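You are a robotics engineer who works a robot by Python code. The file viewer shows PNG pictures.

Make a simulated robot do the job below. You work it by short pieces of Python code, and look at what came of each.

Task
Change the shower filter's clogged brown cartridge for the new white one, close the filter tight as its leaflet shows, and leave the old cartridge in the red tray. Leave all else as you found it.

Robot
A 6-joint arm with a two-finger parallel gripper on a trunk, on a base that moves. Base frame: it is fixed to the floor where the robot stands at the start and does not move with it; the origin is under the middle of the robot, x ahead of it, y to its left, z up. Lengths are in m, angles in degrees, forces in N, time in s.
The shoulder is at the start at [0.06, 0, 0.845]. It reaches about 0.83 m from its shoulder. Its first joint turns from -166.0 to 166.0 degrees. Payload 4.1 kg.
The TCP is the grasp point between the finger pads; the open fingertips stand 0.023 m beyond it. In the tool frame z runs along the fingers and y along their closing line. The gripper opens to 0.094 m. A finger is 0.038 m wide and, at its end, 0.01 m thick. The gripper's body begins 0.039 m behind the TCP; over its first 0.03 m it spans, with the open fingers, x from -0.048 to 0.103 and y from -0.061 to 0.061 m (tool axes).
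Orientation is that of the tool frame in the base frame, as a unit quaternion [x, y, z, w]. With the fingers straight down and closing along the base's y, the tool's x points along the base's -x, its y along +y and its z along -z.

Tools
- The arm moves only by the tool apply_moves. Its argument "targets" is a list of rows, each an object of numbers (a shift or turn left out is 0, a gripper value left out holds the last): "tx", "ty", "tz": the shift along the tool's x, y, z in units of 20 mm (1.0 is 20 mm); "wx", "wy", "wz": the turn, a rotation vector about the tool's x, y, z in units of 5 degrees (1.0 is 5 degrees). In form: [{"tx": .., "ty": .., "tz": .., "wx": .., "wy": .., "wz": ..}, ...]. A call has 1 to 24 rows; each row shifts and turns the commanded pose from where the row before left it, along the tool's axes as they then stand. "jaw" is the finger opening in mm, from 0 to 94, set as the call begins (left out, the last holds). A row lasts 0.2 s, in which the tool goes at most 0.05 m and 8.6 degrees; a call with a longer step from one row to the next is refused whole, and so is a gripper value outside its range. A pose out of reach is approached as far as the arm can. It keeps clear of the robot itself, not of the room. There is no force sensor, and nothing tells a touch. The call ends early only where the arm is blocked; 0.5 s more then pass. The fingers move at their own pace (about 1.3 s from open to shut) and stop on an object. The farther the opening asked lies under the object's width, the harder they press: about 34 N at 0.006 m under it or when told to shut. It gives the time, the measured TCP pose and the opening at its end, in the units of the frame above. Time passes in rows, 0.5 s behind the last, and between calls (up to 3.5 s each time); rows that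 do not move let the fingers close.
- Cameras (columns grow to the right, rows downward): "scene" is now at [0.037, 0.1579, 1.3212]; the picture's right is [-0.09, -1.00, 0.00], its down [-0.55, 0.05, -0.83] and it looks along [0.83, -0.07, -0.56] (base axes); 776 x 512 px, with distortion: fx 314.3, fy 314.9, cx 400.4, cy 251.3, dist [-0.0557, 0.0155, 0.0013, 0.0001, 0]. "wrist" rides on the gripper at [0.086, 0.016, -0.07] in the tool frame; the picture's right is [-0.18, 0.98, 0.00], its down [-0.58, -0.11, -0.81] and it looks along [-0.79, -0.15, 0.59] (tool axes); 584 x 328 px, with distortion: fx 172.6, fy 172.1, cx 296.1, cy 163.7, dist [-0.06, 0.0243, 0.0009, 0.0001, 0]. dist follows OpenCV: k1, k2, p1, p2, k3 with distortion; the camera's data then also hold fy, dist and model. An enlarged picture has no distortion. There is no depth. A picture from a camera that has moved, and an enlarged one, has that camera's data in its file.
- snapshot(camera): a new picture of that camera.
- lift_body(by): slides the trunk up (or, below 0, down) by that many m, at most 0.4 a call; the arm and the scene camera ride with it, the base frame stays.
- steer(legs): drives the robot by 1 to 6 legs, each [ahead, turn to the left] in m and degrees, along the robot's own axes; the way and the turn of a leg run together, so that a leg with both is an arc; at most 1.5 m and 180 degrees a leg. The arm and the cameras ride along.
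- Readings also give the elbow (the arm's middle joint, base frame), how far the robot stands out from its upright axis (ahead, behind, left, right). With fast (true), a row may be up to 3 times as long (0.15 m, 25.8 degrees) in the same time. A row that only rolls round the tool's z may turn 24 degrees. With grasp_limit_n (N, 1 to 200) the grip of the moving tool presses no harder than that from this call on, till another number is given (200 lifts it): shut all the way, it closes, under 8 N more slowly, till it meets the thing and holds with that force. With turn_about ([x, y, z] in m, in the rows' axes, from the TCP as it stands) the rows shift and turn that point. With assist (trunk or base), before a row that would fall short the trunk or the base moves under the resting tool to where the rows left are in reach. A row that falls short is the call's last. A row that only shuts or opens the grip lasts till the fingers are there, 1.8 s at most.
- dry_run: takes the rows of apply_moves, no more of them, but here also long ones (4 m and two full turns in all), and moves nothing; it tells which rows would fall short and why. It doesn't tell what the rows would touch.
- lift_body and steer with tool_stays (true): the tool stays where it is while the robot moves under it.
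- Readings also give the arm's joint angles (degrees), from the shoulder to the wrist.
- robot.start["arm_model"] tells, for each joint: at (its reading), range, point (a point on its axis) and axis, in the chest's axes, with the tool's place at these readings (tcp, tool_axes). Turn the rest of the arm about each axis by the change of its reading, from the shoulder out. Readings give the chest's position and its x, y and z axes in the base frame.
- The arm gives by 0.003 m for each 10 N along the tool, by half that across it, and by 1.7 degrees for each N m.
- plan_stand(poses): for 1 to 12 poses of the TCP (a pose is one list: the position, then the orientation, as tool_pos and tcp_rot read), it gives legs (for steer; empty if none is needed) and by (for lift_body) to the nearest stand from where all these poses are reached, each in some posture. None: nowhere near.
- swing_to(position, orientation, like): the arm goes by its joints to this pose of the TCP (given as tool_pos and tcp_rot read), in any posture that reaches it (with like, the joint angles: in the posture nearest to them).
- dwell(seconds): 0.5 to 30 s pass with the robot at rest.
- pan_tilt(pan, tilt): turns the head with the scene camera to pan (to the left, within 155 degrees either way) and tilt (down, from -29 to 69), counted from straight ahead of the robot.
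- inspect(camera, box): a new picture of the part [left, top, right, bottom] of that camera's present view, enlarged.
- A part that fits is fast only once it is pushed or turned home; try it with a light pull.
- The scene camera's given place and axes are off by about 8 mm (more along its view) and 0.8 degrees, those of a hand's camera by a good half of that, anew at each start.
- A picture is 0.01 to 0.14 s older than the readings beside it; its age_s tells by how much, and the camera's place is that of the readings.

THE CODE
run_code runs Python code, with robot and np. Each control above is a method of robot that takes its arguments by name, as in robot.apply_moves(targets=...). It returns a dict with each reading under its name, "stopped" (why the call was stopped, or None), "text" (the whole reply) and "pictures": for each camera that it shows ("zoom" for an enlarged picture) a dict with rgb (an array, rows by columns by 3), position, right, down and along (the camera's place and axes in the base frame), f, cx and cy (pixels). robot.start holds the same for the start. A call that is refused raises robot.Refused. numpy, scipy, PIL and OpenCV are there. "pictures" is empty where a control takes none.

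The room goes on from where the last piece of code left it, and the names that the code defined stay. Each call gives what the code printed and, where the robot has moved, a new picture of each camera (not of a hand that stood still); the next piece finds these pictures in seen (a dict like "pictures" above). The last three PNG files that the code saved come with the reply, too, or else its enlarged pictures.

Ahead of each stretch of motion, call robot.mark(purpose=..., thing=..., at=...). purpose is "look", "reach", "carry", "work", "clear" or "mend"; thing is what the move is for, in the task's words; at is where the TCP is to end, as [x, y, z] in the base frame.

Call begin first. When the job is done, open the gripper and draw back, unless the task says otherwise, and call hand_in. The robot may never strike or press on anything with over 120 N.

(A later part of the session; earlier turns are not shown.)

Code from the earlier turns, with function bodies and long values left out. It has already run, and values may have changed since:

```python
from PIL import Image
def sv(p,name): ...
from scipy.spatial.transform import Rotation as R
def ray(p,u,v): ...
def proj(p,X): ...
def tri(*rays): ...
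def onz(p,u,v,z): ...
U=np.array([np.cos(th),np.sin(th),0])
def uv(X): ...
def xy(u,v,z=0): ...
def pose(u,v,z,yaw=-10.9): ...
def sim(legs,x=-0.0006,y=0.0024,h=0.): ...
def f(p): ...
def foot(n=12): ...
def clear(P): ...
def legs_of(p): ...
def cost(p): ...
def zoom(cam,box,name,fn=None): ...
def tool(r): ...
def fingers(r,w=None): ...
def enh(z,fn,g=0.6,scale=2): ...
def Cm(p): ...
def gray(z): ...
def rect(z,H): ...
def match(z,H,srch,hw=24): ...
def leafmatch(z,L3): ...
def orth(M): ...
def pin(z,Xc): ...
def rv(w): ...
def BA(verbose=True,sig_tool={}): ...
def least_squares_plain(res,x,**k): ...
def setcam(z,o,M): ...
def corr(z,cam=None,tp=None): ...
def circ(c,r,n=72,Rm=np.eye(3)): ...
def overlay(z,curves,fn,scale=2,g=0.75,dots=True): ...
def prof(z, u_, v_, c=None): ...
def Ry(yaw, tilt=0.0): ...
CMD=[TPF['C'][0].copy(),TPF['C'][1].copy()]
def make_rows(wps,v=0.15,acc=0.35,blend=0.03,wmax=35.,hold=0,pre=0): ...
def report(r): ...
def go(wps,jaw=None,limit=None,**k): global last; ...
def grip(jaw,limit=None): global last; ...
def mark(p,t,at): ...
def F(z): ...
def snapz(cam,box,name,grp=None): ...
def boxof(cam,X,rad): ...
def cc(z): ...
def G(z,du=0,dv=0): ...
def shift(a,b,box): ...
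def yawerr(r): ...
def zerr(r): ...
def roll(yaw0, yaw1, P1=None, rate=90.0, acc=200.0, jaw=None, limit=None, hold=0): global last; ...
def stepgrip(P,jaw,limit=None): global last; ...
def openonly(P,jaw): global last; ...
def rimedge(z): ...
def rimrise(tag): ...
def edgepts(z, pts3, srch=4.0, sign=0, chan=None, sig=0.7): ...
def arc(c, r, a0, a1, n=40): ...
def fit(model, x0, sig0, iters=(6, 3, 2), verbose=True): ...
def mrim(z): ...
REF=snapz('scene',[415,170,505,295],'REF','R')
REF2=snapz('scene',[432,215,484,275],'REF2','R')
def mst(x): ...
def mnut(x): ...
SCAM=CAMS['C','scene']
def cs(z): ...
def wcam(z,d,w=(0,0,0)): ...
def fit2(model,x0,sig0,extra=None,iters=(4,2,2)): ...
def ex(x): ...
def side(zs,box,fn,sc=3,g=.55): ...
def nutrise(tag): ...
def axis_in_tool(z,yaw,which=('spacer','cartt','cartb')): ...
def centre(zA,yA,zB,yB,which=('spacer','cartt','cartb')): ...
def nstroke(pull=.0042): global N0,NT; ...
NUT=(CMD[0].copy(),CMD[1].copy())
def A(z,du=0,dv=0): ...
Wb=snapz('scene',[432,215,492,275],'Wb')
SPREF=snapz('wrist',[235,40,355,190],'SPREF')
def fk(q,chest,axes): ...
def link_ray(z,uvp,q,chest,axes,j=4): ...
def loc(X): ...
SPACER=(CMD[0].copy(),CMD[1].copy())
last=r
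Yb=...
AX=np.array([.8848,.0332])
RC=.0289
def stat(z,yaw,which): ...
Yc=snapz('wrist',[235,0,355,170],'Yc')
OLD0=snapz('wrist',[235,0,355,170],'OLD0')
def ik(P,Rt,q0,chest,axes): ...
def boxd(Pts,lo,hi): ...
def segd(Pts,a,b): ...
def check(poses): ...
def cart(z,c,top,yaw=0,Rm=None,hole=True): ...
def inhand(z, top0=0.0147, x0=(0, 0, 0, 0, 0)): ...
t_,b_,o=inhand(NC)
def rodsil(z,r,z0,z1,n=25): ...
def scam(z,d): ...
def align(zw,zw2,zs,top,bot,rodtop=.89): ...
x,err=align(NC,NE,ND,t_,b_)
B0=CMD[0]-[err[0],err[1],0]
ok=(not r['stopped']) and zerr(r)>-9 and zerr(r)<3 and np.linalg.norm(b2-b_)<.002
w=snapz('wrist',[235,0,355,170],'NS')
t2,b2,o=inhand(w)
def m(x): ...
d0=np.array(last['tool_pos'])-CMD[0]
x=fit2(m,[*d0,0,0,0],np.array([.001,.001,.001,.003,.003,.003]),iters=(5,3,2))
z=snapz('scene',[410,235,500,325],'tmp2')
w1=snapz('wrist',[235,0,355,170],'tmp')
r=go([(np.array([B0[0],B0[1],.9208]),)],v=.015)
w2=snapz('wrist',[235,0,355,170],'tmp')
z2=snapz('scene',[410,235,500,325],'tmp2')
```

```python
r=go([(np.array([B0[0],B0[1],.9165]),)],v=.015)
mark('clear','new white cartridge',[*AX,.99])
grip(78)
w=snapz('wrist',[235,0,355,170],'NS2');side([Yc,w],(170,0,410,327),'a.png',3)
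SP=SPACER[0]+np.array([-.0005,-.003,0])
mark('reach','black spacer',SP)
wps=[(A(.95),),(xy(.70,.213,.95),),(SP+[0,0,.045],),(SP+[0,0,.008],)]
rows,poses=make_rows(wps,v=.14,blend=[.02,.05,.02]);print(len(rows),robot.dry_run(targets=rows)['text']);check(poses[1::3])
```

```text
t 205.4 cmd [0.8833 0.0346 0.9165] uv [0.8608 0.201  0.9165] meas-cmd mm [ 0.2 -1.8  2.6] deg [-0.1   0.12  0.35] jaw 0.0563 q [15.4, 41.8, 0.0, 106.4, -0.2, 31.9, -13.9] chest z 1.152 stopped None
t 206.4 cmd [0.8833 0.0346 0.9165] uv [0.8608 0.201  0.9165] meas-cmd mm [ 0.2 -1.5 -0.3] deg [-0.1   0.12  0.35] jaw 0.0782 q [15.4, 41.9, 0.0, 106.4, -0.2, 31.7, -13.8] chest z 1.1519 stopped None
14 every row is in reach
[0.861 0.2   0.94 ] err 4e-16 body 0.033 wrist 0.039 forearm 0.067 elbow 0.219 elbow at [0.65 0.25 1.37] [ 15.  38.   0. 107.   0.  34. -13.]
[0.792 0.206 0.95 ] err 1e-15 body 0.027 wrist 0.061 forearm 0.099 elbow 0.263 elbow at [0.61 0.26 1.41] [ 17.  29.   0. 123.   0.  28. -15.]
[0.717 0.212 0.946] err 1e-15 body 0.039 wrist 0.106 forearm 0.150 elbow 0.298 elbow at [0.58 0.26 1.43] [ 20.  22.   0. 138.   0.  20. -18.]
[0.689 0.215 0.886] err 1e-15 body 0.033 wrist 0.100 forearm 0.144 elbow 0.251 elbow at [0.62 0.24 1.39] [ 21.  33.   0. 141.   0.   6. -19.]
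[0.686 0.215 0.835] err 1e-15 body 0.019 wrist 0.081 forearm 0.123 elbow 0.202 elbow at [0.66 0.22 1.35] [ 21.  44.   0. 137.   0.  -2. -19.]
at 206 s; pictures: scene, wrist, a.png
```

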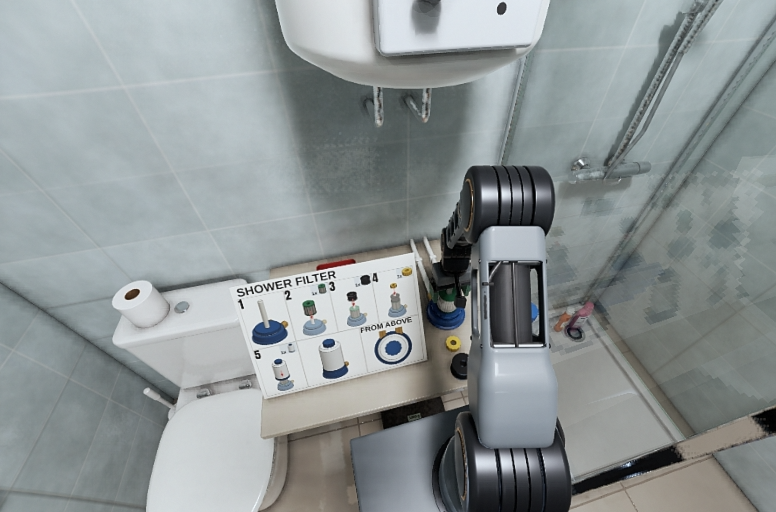

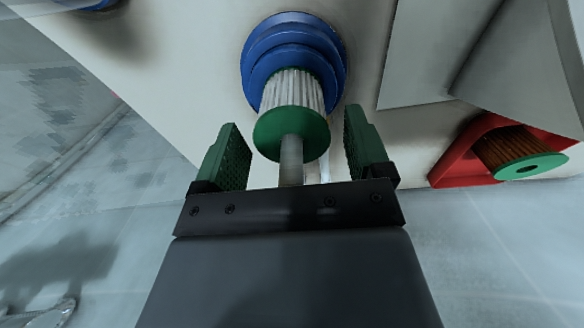

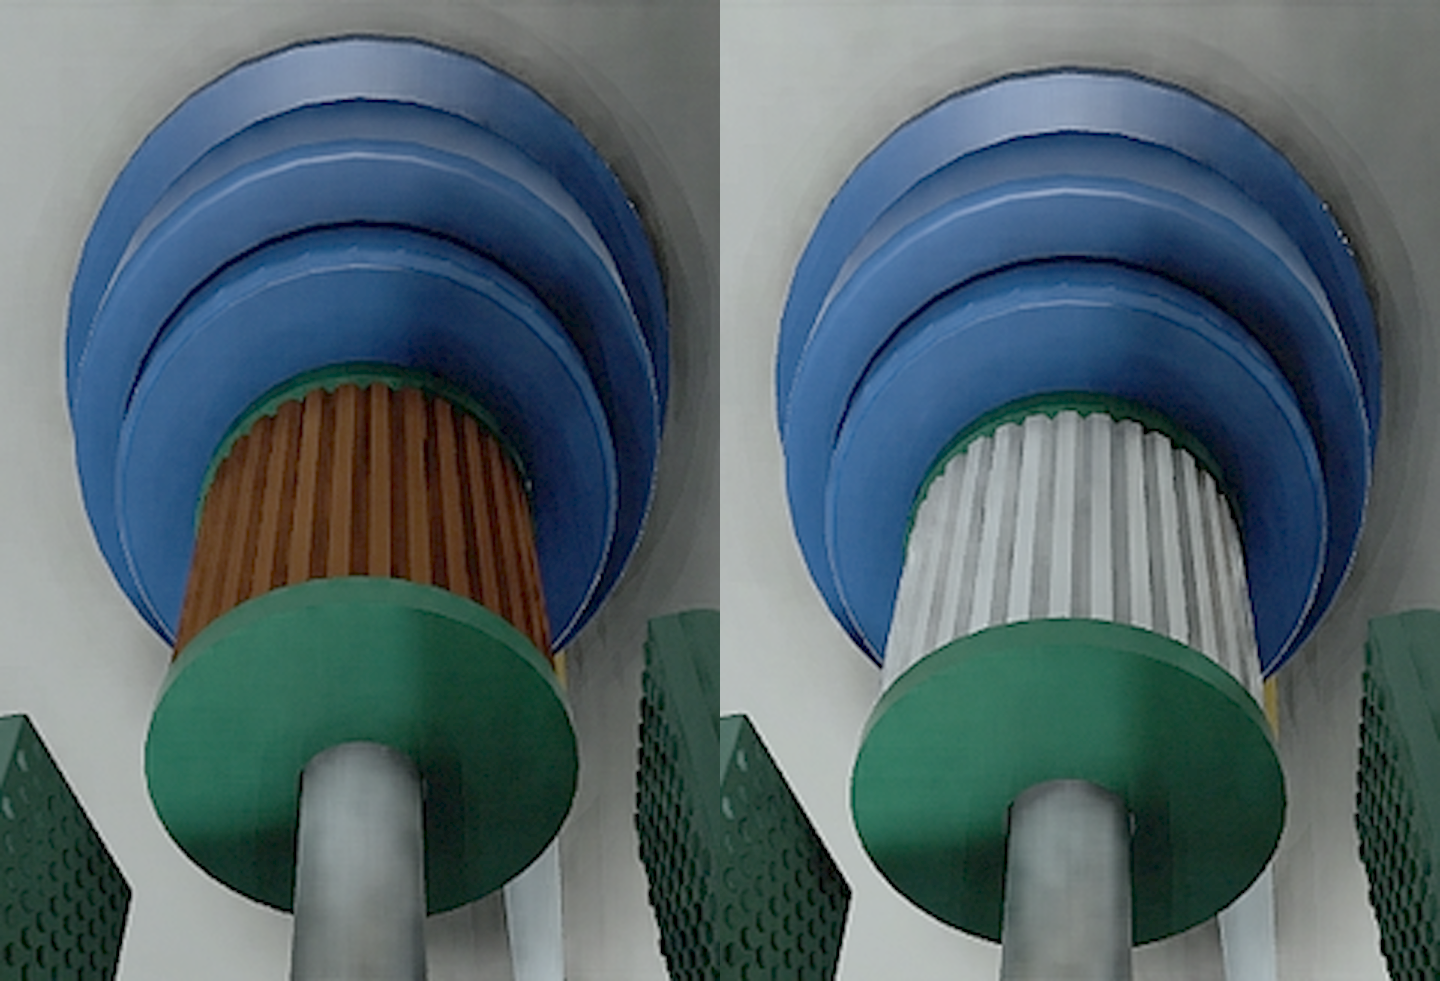

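```python
r=go([(A(.99),),(SP+[0,0,.187],)],v=.14,blend=.04)
r=robot.lift_body(by=-.18);last=r;print(r['stopped'],r['chest position'])
CMD[0]=CMD[0]-[0,0,.18];report(r)
PA=snapz('wrist',[235,40,355,190],'PA')
def spac(z,c,top,yaw=0,Rm=None):
    a=180+yaw;P=lambda h:[c[0],c[1],top-h]
    o=[arc(P(.036),RC,a-62,a+62),arc(P(.005),RC,a-60,a+60),arc(P(0),RC,a-60,a+60),arc(P(0),RC,a+95,a+150,20),arc(P(0),RC,a-150,a-95,20)]
    if Rm is not None: o=[(k-P(0))@Rm.T+P(0) for k in o]
    return [(z,k) for k in o]
def m(x): return spac(wcam(PA,x[:3],x[3:6]),SP,.836)
d0=np.array(last['tool_pos'])-CMD[0]
x=fit2(m,[*d0,0,0,0],np.array([.002,.002,.001,.003,.003,.003]),iters=(9,4,2));print('offset',x*1e3,'tcp',CMD[0]+x[:3],'target',SP)
overlay(wcam(PA,x[:3],x[3:6]),[c for _,c in m(x)],'a.png',g=.5)
z=snapz('scene',[415,170,505,295],'tmp2');print('scene vs before',shift(REF,z,(120,150,205,215)));enh(z,'b.png',.7)
```

```text
t 209.0 cmd [0.7143 0.0813 1.0138] uv [0.6861 0.215  1.0138] meas-cmd mm [-2.6 -2.1  0.2] deg [-0.11  0.01  0.35] jaw 0.0782 q [21.6, 5.2, 0.0, 143.8, -0.2, 31.0, -20.1] chest z 1.1519 stopped None
None [0.422, 0.2274, 0.976]
t 211.8 cmd [0.7143 0.0813 0.8338] uv [0.6861 0.215  0.8338] meas-cmd mm [-2.2 -1.7  2.2] deg [-0.11  0.01  0.35] jaw 0.0782 q [21.6, 5.4, 0.0, 143.7, -0.2, 30.9, -20.0] chest z 0.976 stopped None
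offset [-3.5335 -1.8915  2.2269 -0.8144  1.3172 -0.0069] tcp [0.7108 0.0795 0.836 ] target [0.7143 0.0813 0.8268]
scene vs before [-0.01  0.09  0.99]
at 212 s; pictures: scene, wrist, a.png, b.png
```

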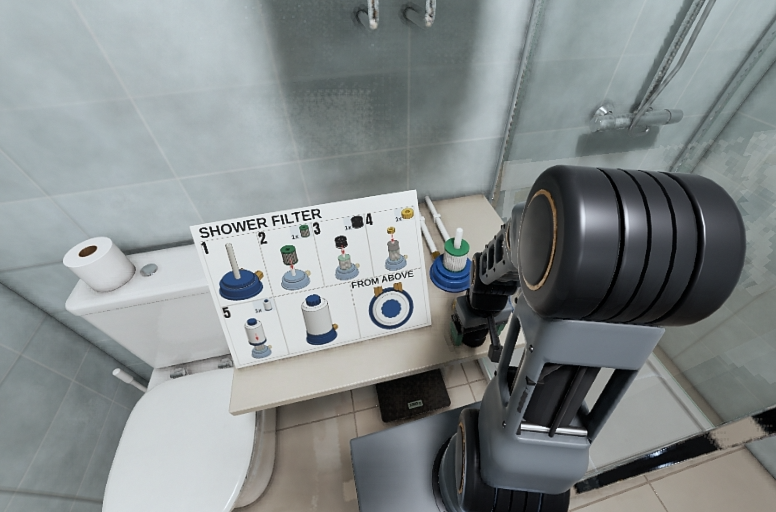

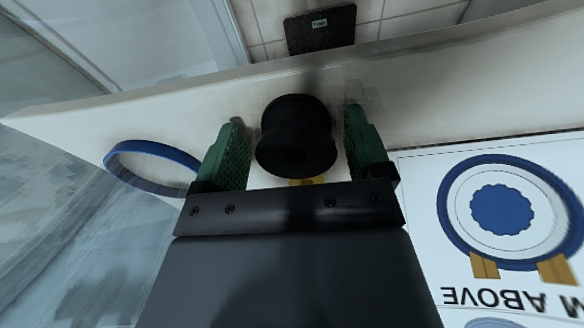

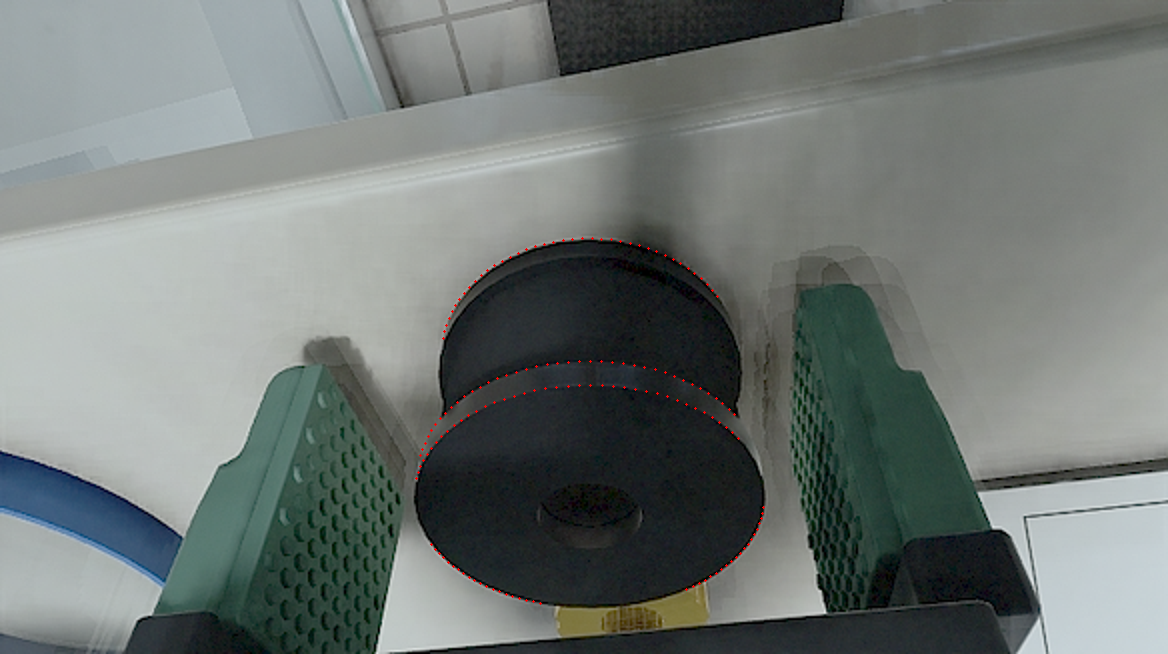

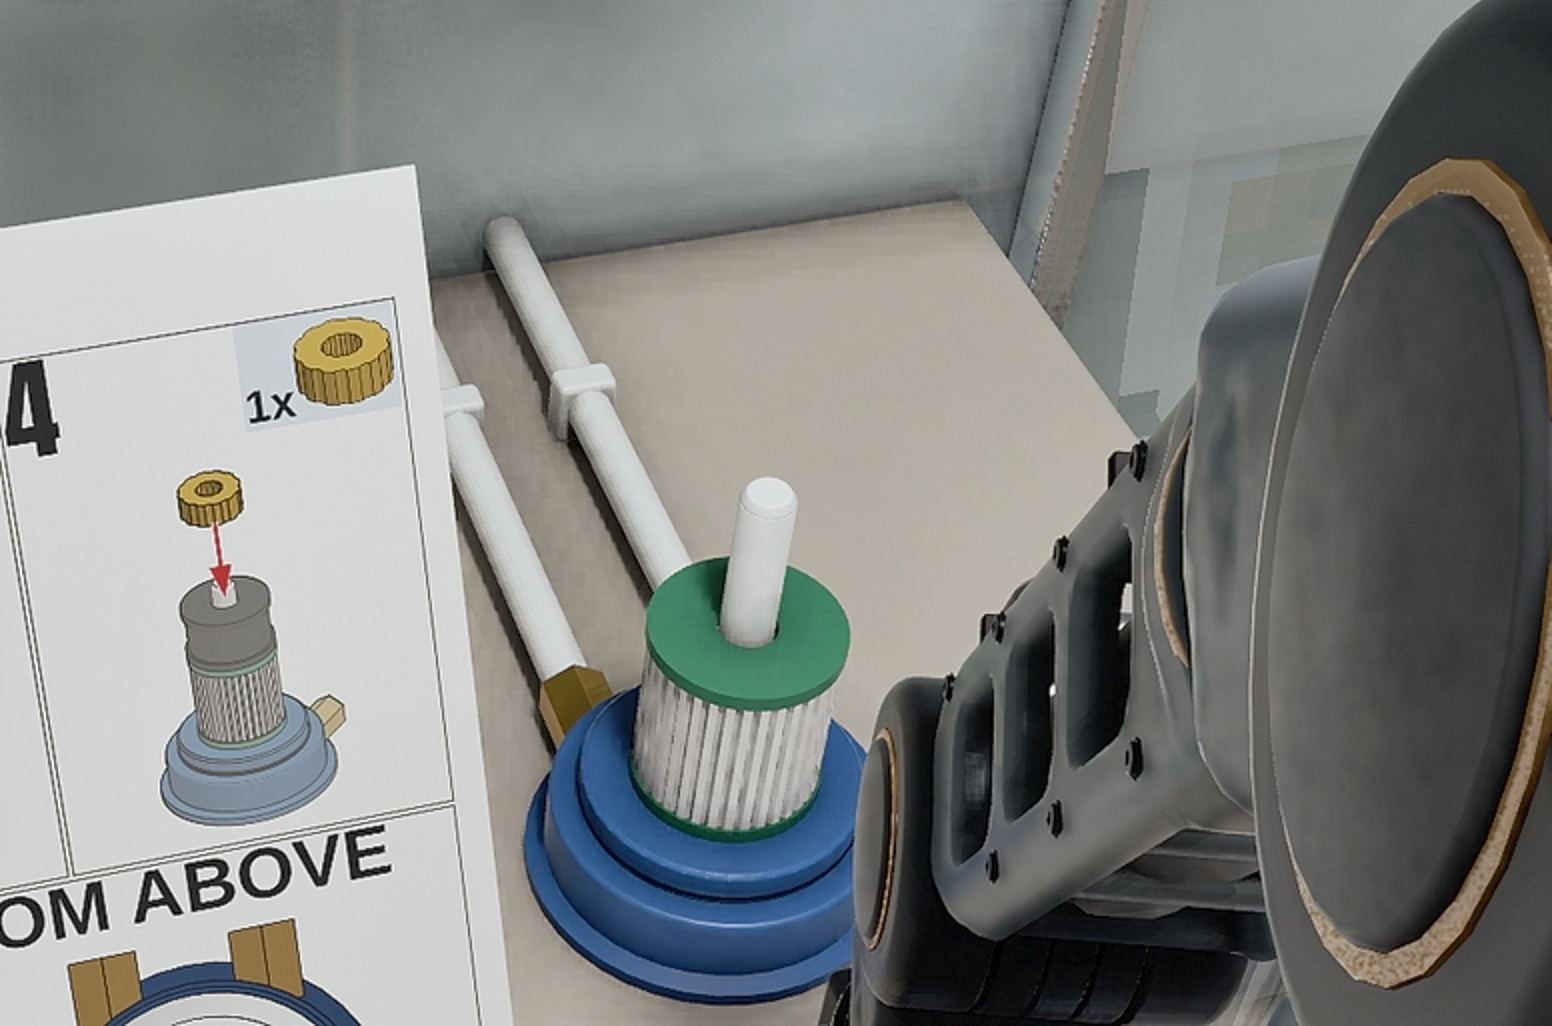

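```python
go([(np.array([SP[0]-x[0],SP[1]-x[1],.8262]),)],v=.025,jaw=72)
grip(0)
def inhand_s(z):
    zc=corr(z,tp=(np.zeros(3),Ry(0)))
    def m(x): return spac(zc,x[:2],.009+x[2],Rm=rv([x[3],x[4],0]))
    x=fit2(m,np.zeros(5),np.array([.003,.003,.002,.01,.01]),iters=(7,3,2));top=np.array([x[0],x[1],.009+x[2]]);bot=top+rv([x[3],x[4],0])@[0,0,-.036]
    print('top',(uv(top)*1e3).round(2),'bottom',(uv(bot)*1e3).round(2));return top,bot,(zc,[c for _,c in m(x)])
w=snapz('wrist',[235,40,355,190],'PB');t_,b_,o=inhand_s(w);print('earlier');inhand_s(SPREF)
mark('carry','black spacer',[*AX,.9305])
if last['gripper_width']>.054:
    hov=np.array([*AX,.9538+.008])-b_
    r=go([(SP+[0,0,.175],),(hov+[0,0,.012],),(hov,)],v=.14,blend=[.06,.01])
PC_=snapz('wrist',[235,40,355,190],'PC');PD=snapz('scene',[428,205,488,295],'PD');PE=snapz('wrist',[245,0,345,120],'PE')
t_,b_,o=inhand_s(PC_);overlay(*o,'c.png',g=.5)
def align2(zw,zs,top,bot):
    Rc=CMD[1]@Ry(0).T
    def m(x):
        w,s=wcam(zw,x[:3],x[3:6]),setcam(zs,SCAM[0]+x[6:9],SCAM[1]);Rm=rv(x[3:6])@Rc
        T=CMD[0]+x[:3]+Rm@top;B=CMD[0]+x[:3]+Rm@bot;c=lambda h:[*AX,h]
        return stat(w,0,['flange','cartb','capl'])+[(s,arc(c(.8001),.0578,70,235)),(s,arc(c(.8985),RC,85,225))]+[(s,arc(B,RC,100,220))]
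    d0=np.array(last['tool_pos'])-CMD[0];w0=R.from_matrix(tool(last)[1].as_matrix()@CMD[1].T).as_rotvec()
    x=fit2(m,[*d0,*w0,0,0,0],np.array([.001,.001,.001,.003,.003,.003,.0005,.0005,.0005]),iters=(5,3,2))
    B=CMD[0]+x[:3]+rv(x[3:6])@Rc@bot;print('fit',(x*1e3).round(2),'\nbore - rod top (x,y,z) mm',((B-[*AX,.9538])*1e3).round(2))
    mm=m(x);overlay(mm[0][0],[c for _,c in mm[:3]],'a.png',g=.6);overlay(mm[3][0],[c for _,c in mm[3:]],'b.png',g=.6)
    return x,B-[*AX,.9538]
x,err=align2(PE,PD,t_,b_)
```

```text
t 212.9 cmd [0.7179 0.0832 0.8262] uv [0.6892 0.2175 0.8262] meas-cmd mm [-2.3 -1.9  0.6] deg [-0.11  0.01  0.35] jaw 0.0725 q [21.0, 7.3, 0.0, 143.5, -0.3, 29.2, -19.4] chest z 0.976 stopped None
t 214.2 cmd [0.7179 0.0832 0.8262] uv [0.6892 0.2175 0.8262] meas-cmd mm [-2.4 -1.9  0.8] deg [-0.24 -0.09  0.46] jaw 0.0574 q [20.9, 7.2, 0.0, 143.5, -0.4, 29.2, -19.2] chest z 0.976 stopped None
top [ 0.35 -0.19  8.32] bottom [  0.41  -0.05 -27.68]
earlier
top [ 0.44 -0.19  8.61] bottom [  0.56  -0.1  -27.39]
t 217.9 cmd [0.8844 0.0333 0.9895] uv [0.8621 0.2    0.9895] meas-cmd mm [-1.8 -1.1  1.6] deg [-0.24 -0.09  0.46] jaw 0.0574 q [15.5, 15.6, 0.0, 97.4, -0.2, 67.0, -14.0] chest z 0.976 stopped None
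top [ 0.39 -0.19  8.3 ] bottom [  0.46  -0.04 -27.7 ]
fit [-0.24 -0.42  1.58 -2.84  0.78  8.    0.4  -0.01  0.39] 
bore - rod top (x,y,z) mm [-0.22 -0.5   9.56]
at 218 s; pictures: scene, wrist, c.png, a.png, b.png
```

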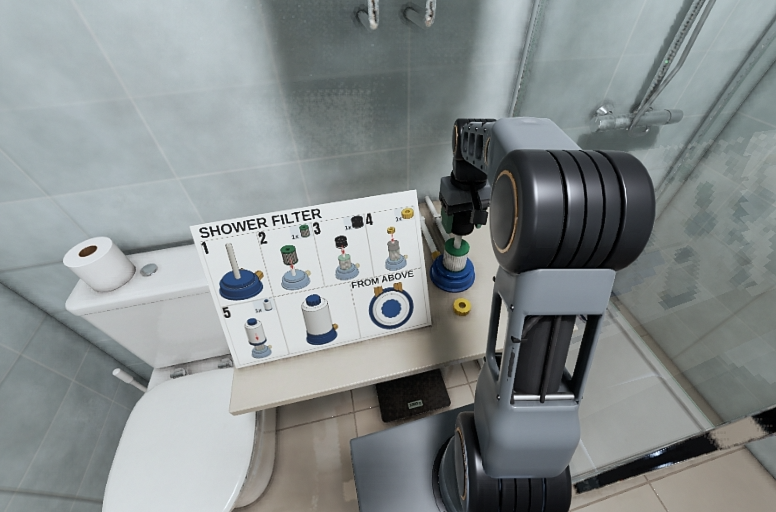

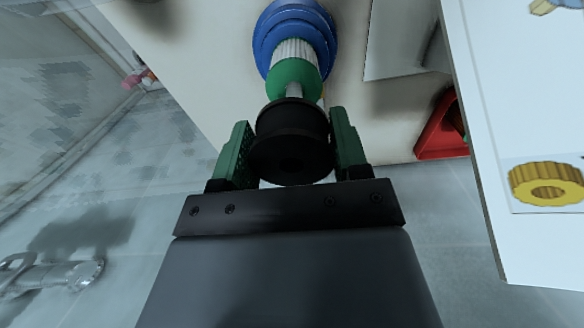

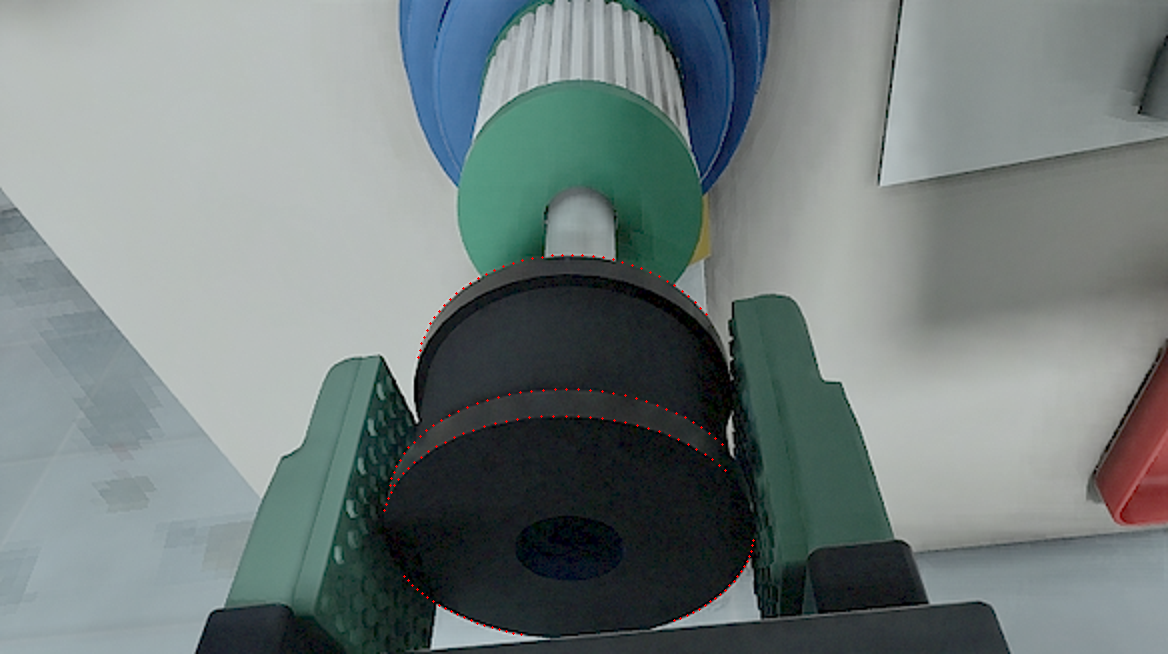

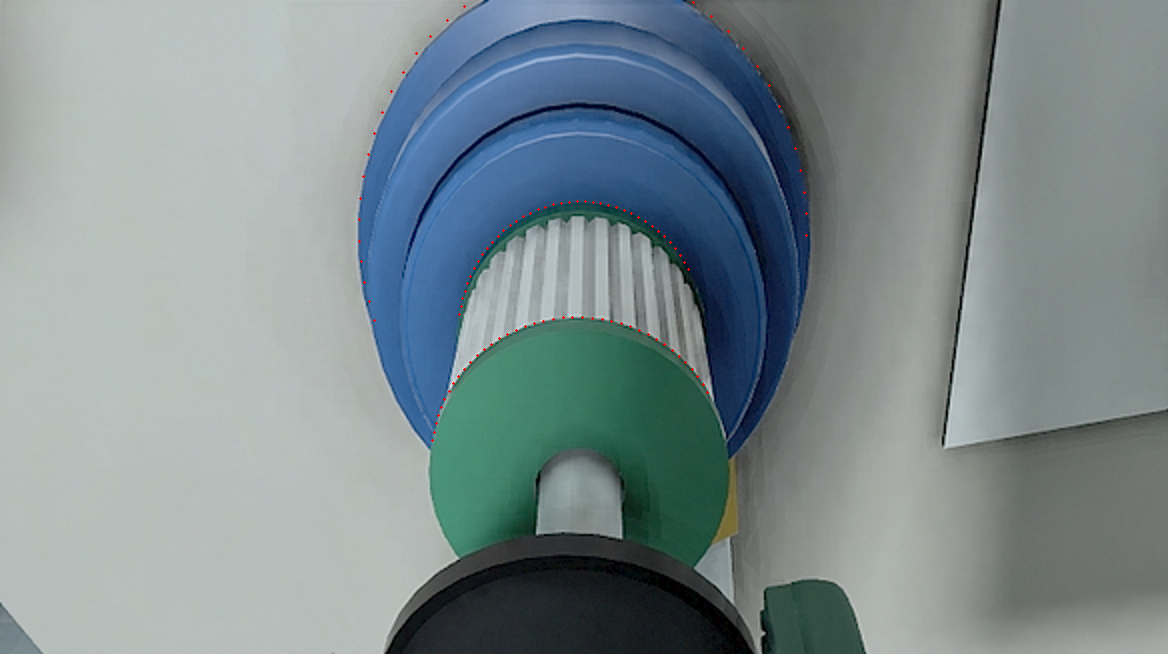

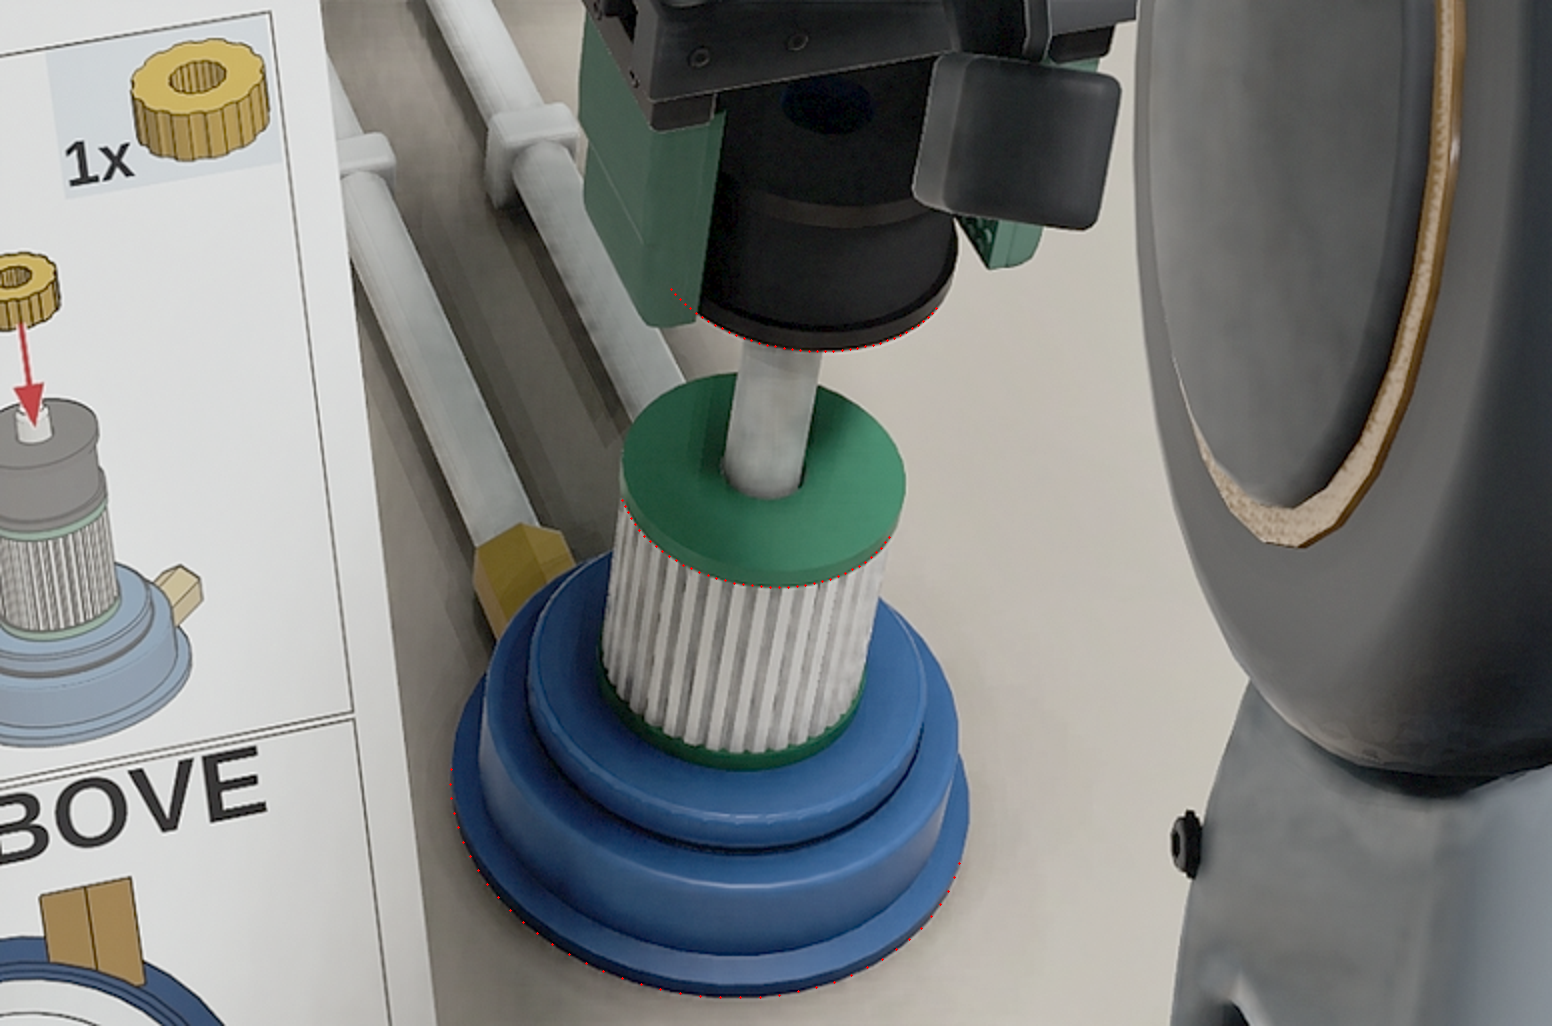

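```python
B0=CMD[0]-[err[0]-.0003,err[1],0]
r=go([(B0-[0,0,.018],)],v=.025)
w=snapz('wrist',[235,40,355,190],'tmp');t2,b2,o=inhand_s(w)
ok=(not r['stopped']) and zerr(r)<4.5 and np.linalg.norm(b2-b_)<.0015;print(ok)
if ok:
    r=go([(np.array([B0[0],B0[1],.9360]),)],v=.05)
    mark('work','black spacer',[*AX,.931])
    r=go([(np.array([B0[0],B0[1],.9255]),)],v=.015)
w=snapz('wrist',[235,40,355,190],'tmp');t2,b2,o=inhand_s(w);side([SPREF,w],(140,0,440,327),'a.png',2.5)
z=snapz('scene',[432,215,492,275],'tmp2');side([Wb,z],(200,120,500,512),'b.png',2.5)
```

```text
t 219.0 cmd [0.8849 0.0338 0.9715] uv [0.8626 0.2006 0.9715] meas-cmd mm [-1.  -1.4  1.7] deg [-0.12 -0.1   0.46] jaw 0.0574 q [15.5, 16.6, 0.0, 99.2, -0.2, 64.2, -14.0] chest z 0.976 stopped None
top [ 0.39 -0.21  8.29] bottom [  0.45  -0.06 -27.71]
True
t 220.4 cmd [0.8849 0.0338 0.936 ] uv [0.8626 0.2006 0.936 ] meas-cmd mm [-0.9 -2.   0.7] deg [-0.11  0.01  0.46] jaw 0.0574 q [15.5, 19.3, 0.0, 101.9, -0.2, 58.8, -14.0] chest z 0.976 stopped None
t 221.3 cmd [0.8849 0.0338 0.9255] uv [0.8626 0.2006 0.9255] meas-cmd mm [-0.4  0.1  5.2] deg [-0.24 -0.09  0.35] jaw 0.0574 q [15.3, 19.9, 0.0, 102.3, -0.2, 57.8, -13.8] chest z 0.9762 stopped None
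top [ 0.35 -0.18  8.33] bottom [  0.38  -0.03 -27.67]
at 221 s; pictures: scene, wrist, a.png, b.png
```

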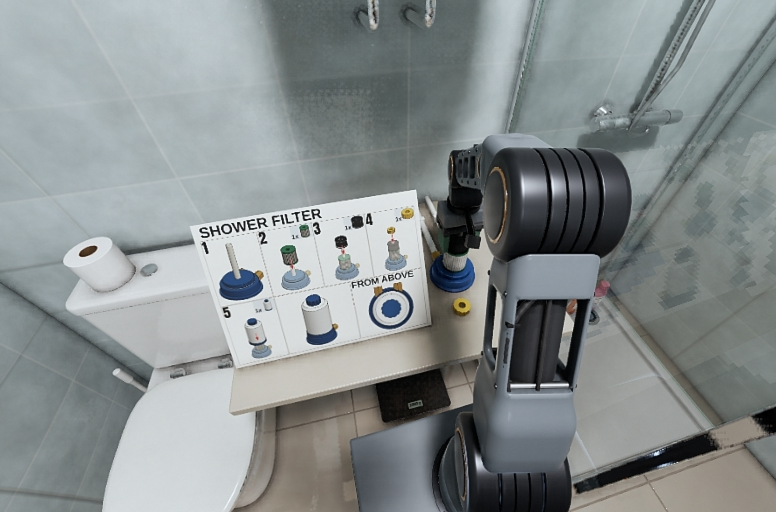

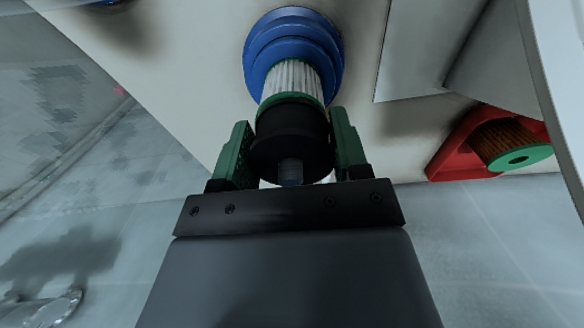

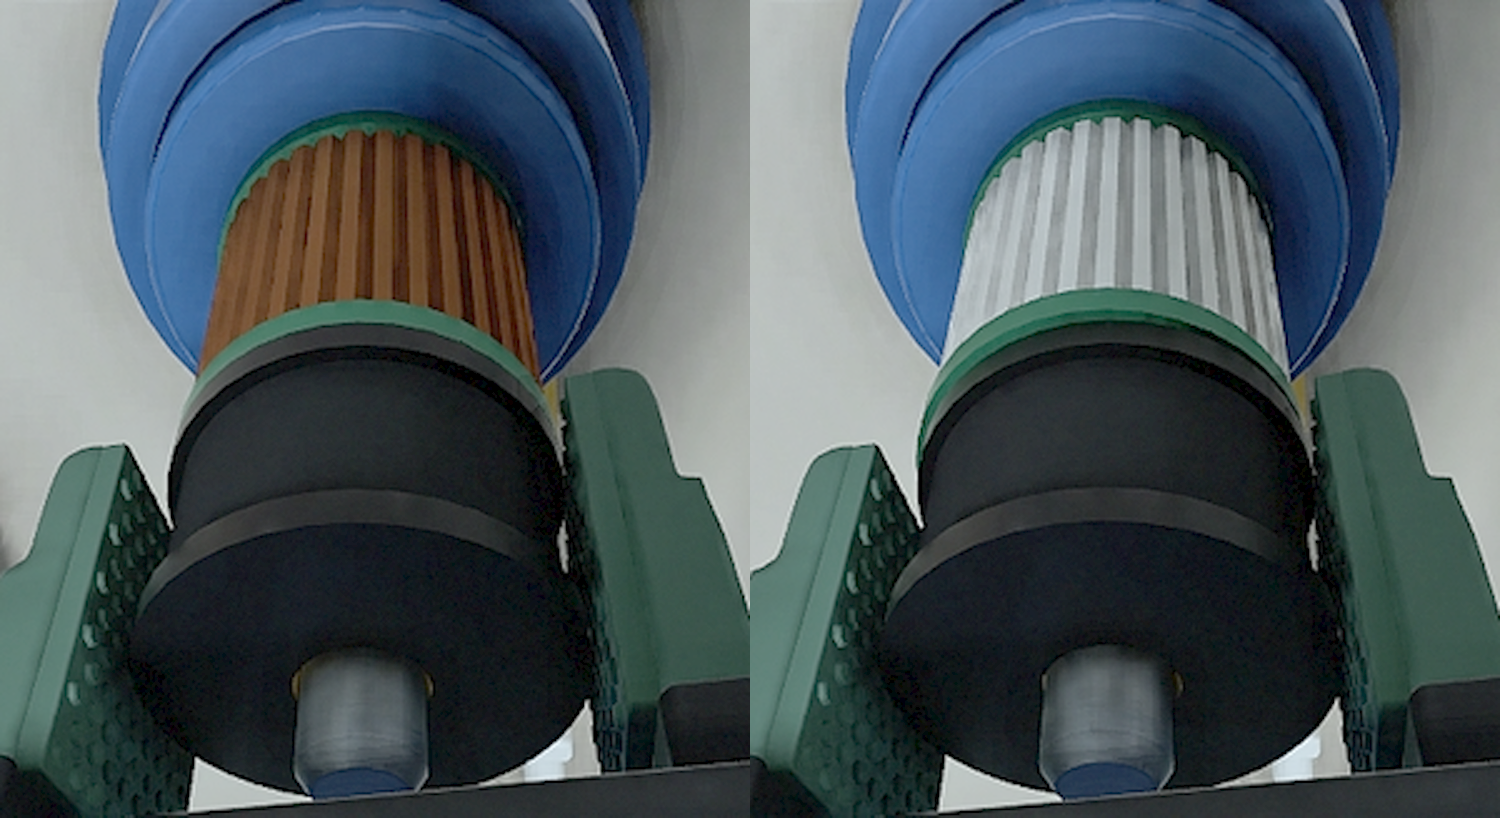

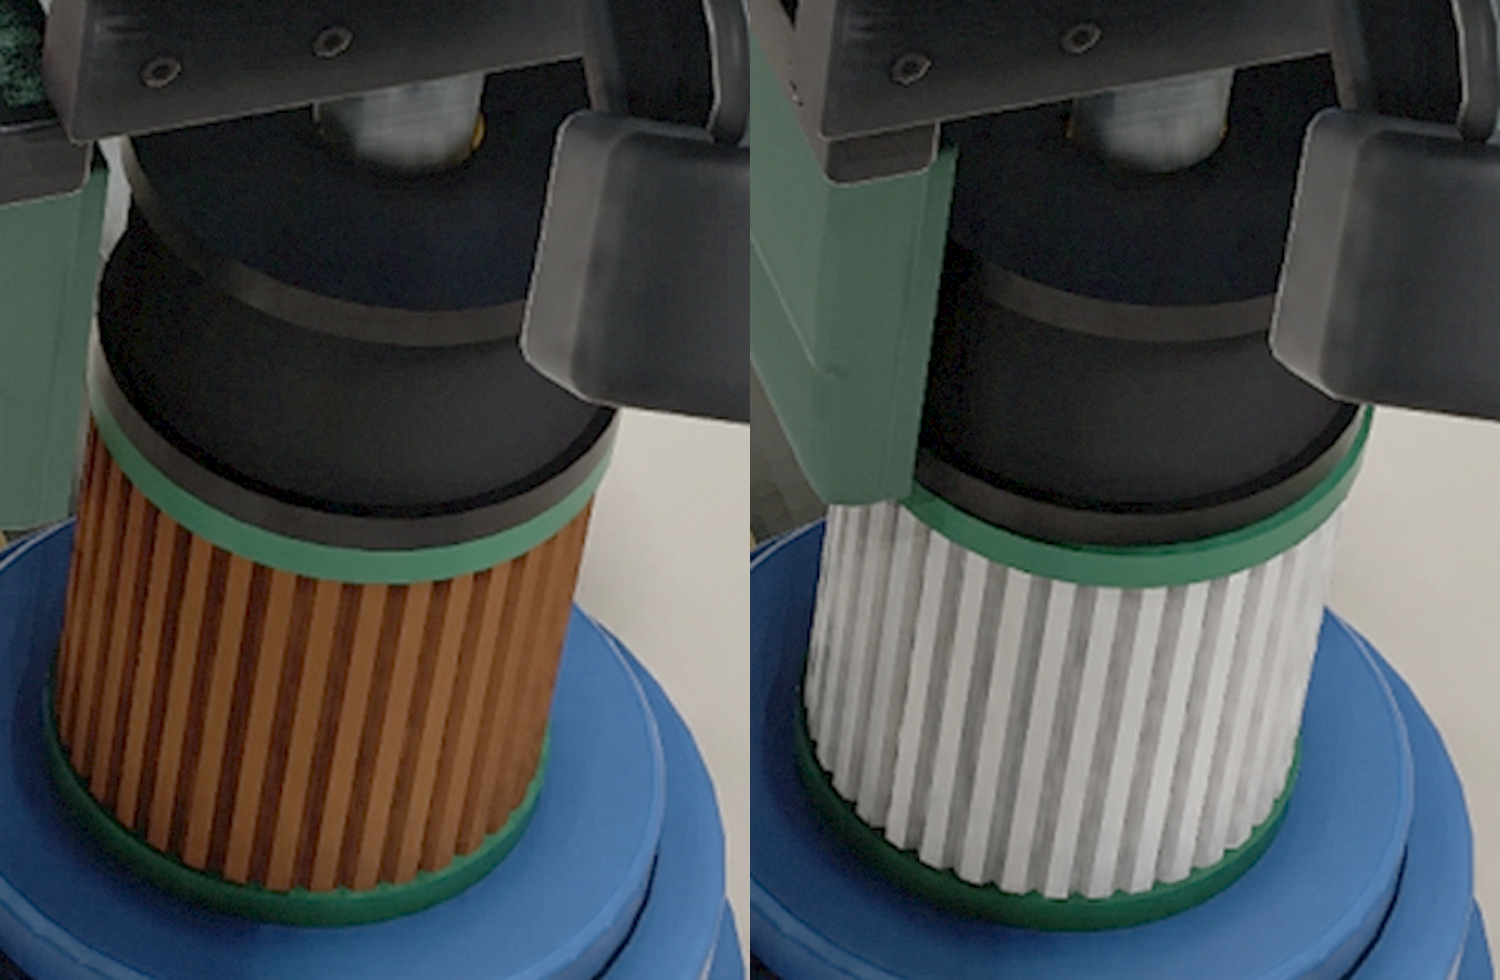

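```python
mark('clear','black spacer',A(.96))
openonly(np.array([B0[0],B0[1],.9293]),78)
def nutc(z,c,top,a,parts='htb',ro=.0194,rh=.0087):
    P=lambda h:[c[0],c[1],top-h];o=[]
    if 'h' in parts: o.append(arc(P(0),rh,0,360,60))
    if 't' in parts: o.append(arc(P(0),ro,a+115,a+245,50))
    if 'f' in parts: o.append(arc(P(0),ro,a-55,a+55,40))
    if 'b' in parts: o.append(arc(P(.016),ro,a-55,a+55,40))
    return [(z,k) for k in o]
z2=cs(REF2)
xr=fit2(lambda x:nutc(z2,AX,x[0],152,'htb',x[1],x[2]),[.9555,.0194,.0087],np.array([.001,.001,.001]),iters=(4,3,3));print('nut top, ro, rh',xr)
RO,RH=xr[1:]
zn=snapz('scene',[445,290,485,325],'tmp2');zn=cs(zn)
xq=fit2(lambda x:nutc(zn,x,.816,145,'htb',RO,RH),NUT[0][:2]-.0005,np.array([.003,.003]),iters=(8,4,3));print('nut on shelf',xq,NUT[0])
overlay(zn,[c for _,c in nutc(zn,xq,.816,145,'htb',RO,RH)],'b.png')
PN2=np.array([*xq,.8255])
mark('reach','yellow nut',PN2)
r=go([(A(.96),),(PN2+[0,0,.125]+.01*U,),(PN2+[0,0,.05],),(PN2+[0,0,.007],)],v=.13,blend=[.015,.04,.02])
QA=snapz('wrist',[245,70,340,180],'QA')
def m(x): return nutc(wcam(QA,x[:3]),xq,.816,180,'htb',RO,RH)
d0=np.array(last['tool_pos'])-CMD[0]
x=fit2(m,d0,np.array([.002,.002,.0007]),iters=(10,5,3));print('offset',x*1e3)
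overlay(wcam(QA,x),[c for _,c in m(x)],'a.png',g=.6)
```

```text
t 222.1 cmd [0.8849 0.0338 0.9293] uv [0.8626 0.2006 0.9293] meas-cmd mm [0.9 1.4 0.4] deg [-0.24 -0.09  0.35] jaw 0.0781 q [15.1, 19.9, 0.0, 102.5, -0.2, 57.6, -13.6] chest z 0.9759 stopped None
nut top, ro, rh [0.9553 0.0199 0.0084]
nut on shelf [0.7844 0.0676] [0.784  0.068  0.8265]
t 224.8 cmd [0.7844 0.0676 0.8325] uv [0.7574 0.2147 0.8325] meas-cmd mm [-2.8 -2.5 -0.8] deg [-0.24 -0.09  0.35] jaw 0.0781 q [17.4, 15.3, 0.0, 130.3, -0.4, 34.4, -15.7] chest z 0.976 stopped None
offset [-1.8079 -1.2788  0.3462]
at 225 s; pictures: scene, wrist, b.png, a.png
```

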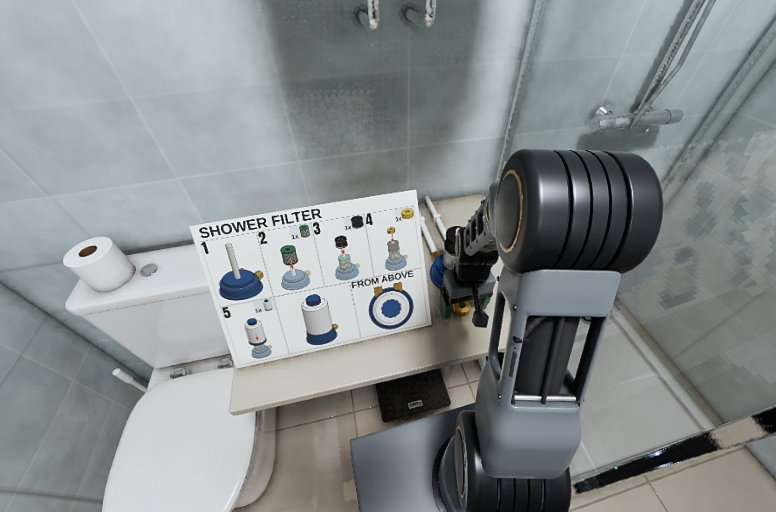

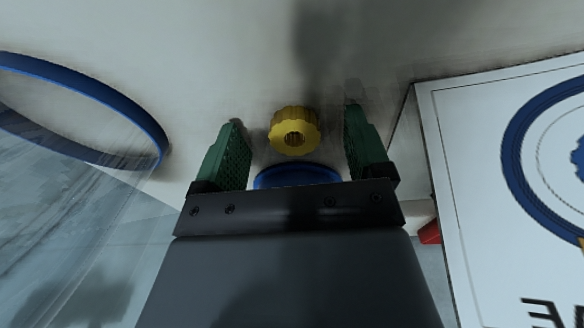

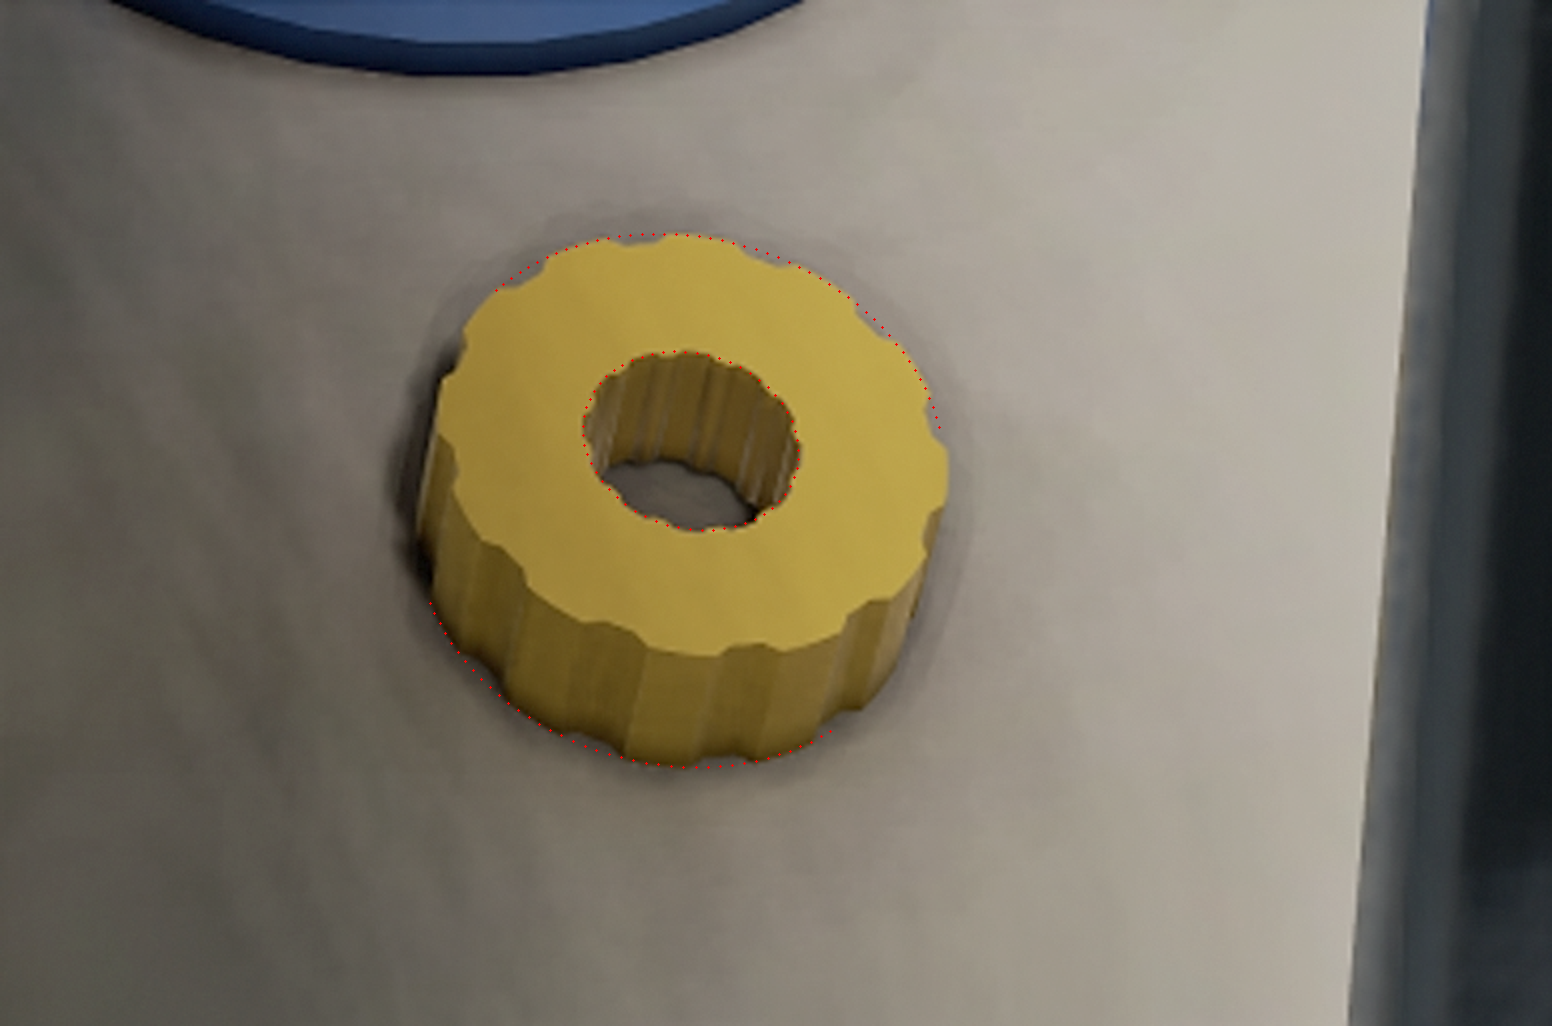

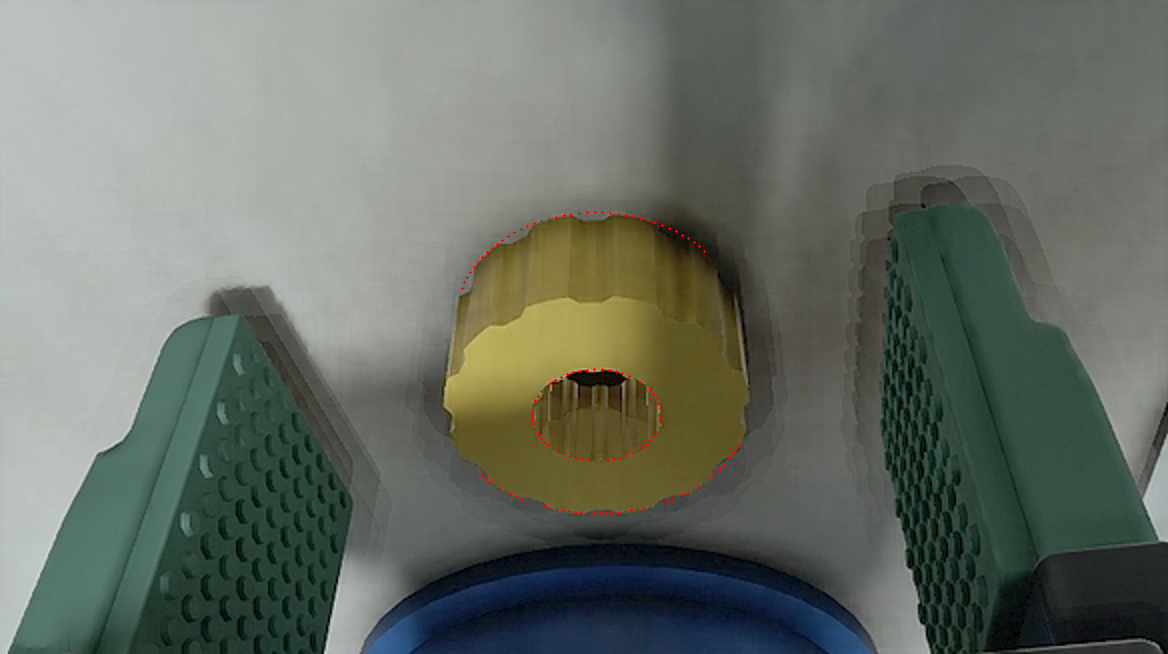

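```python
zw=snapz('wrist',[220,60,370,200],'n1');enh(zw,'a.png')
s=robot.snapshot(camera='scene')['pictures']['scene'];Image.fromarray(s['rgb']).save('b.png')
zs=snapz('scene',[380,200,520,380],'n2');enh(zs,'c.png')
```

```text
at 225 s; pictures: a.png, b.png, c.png
```

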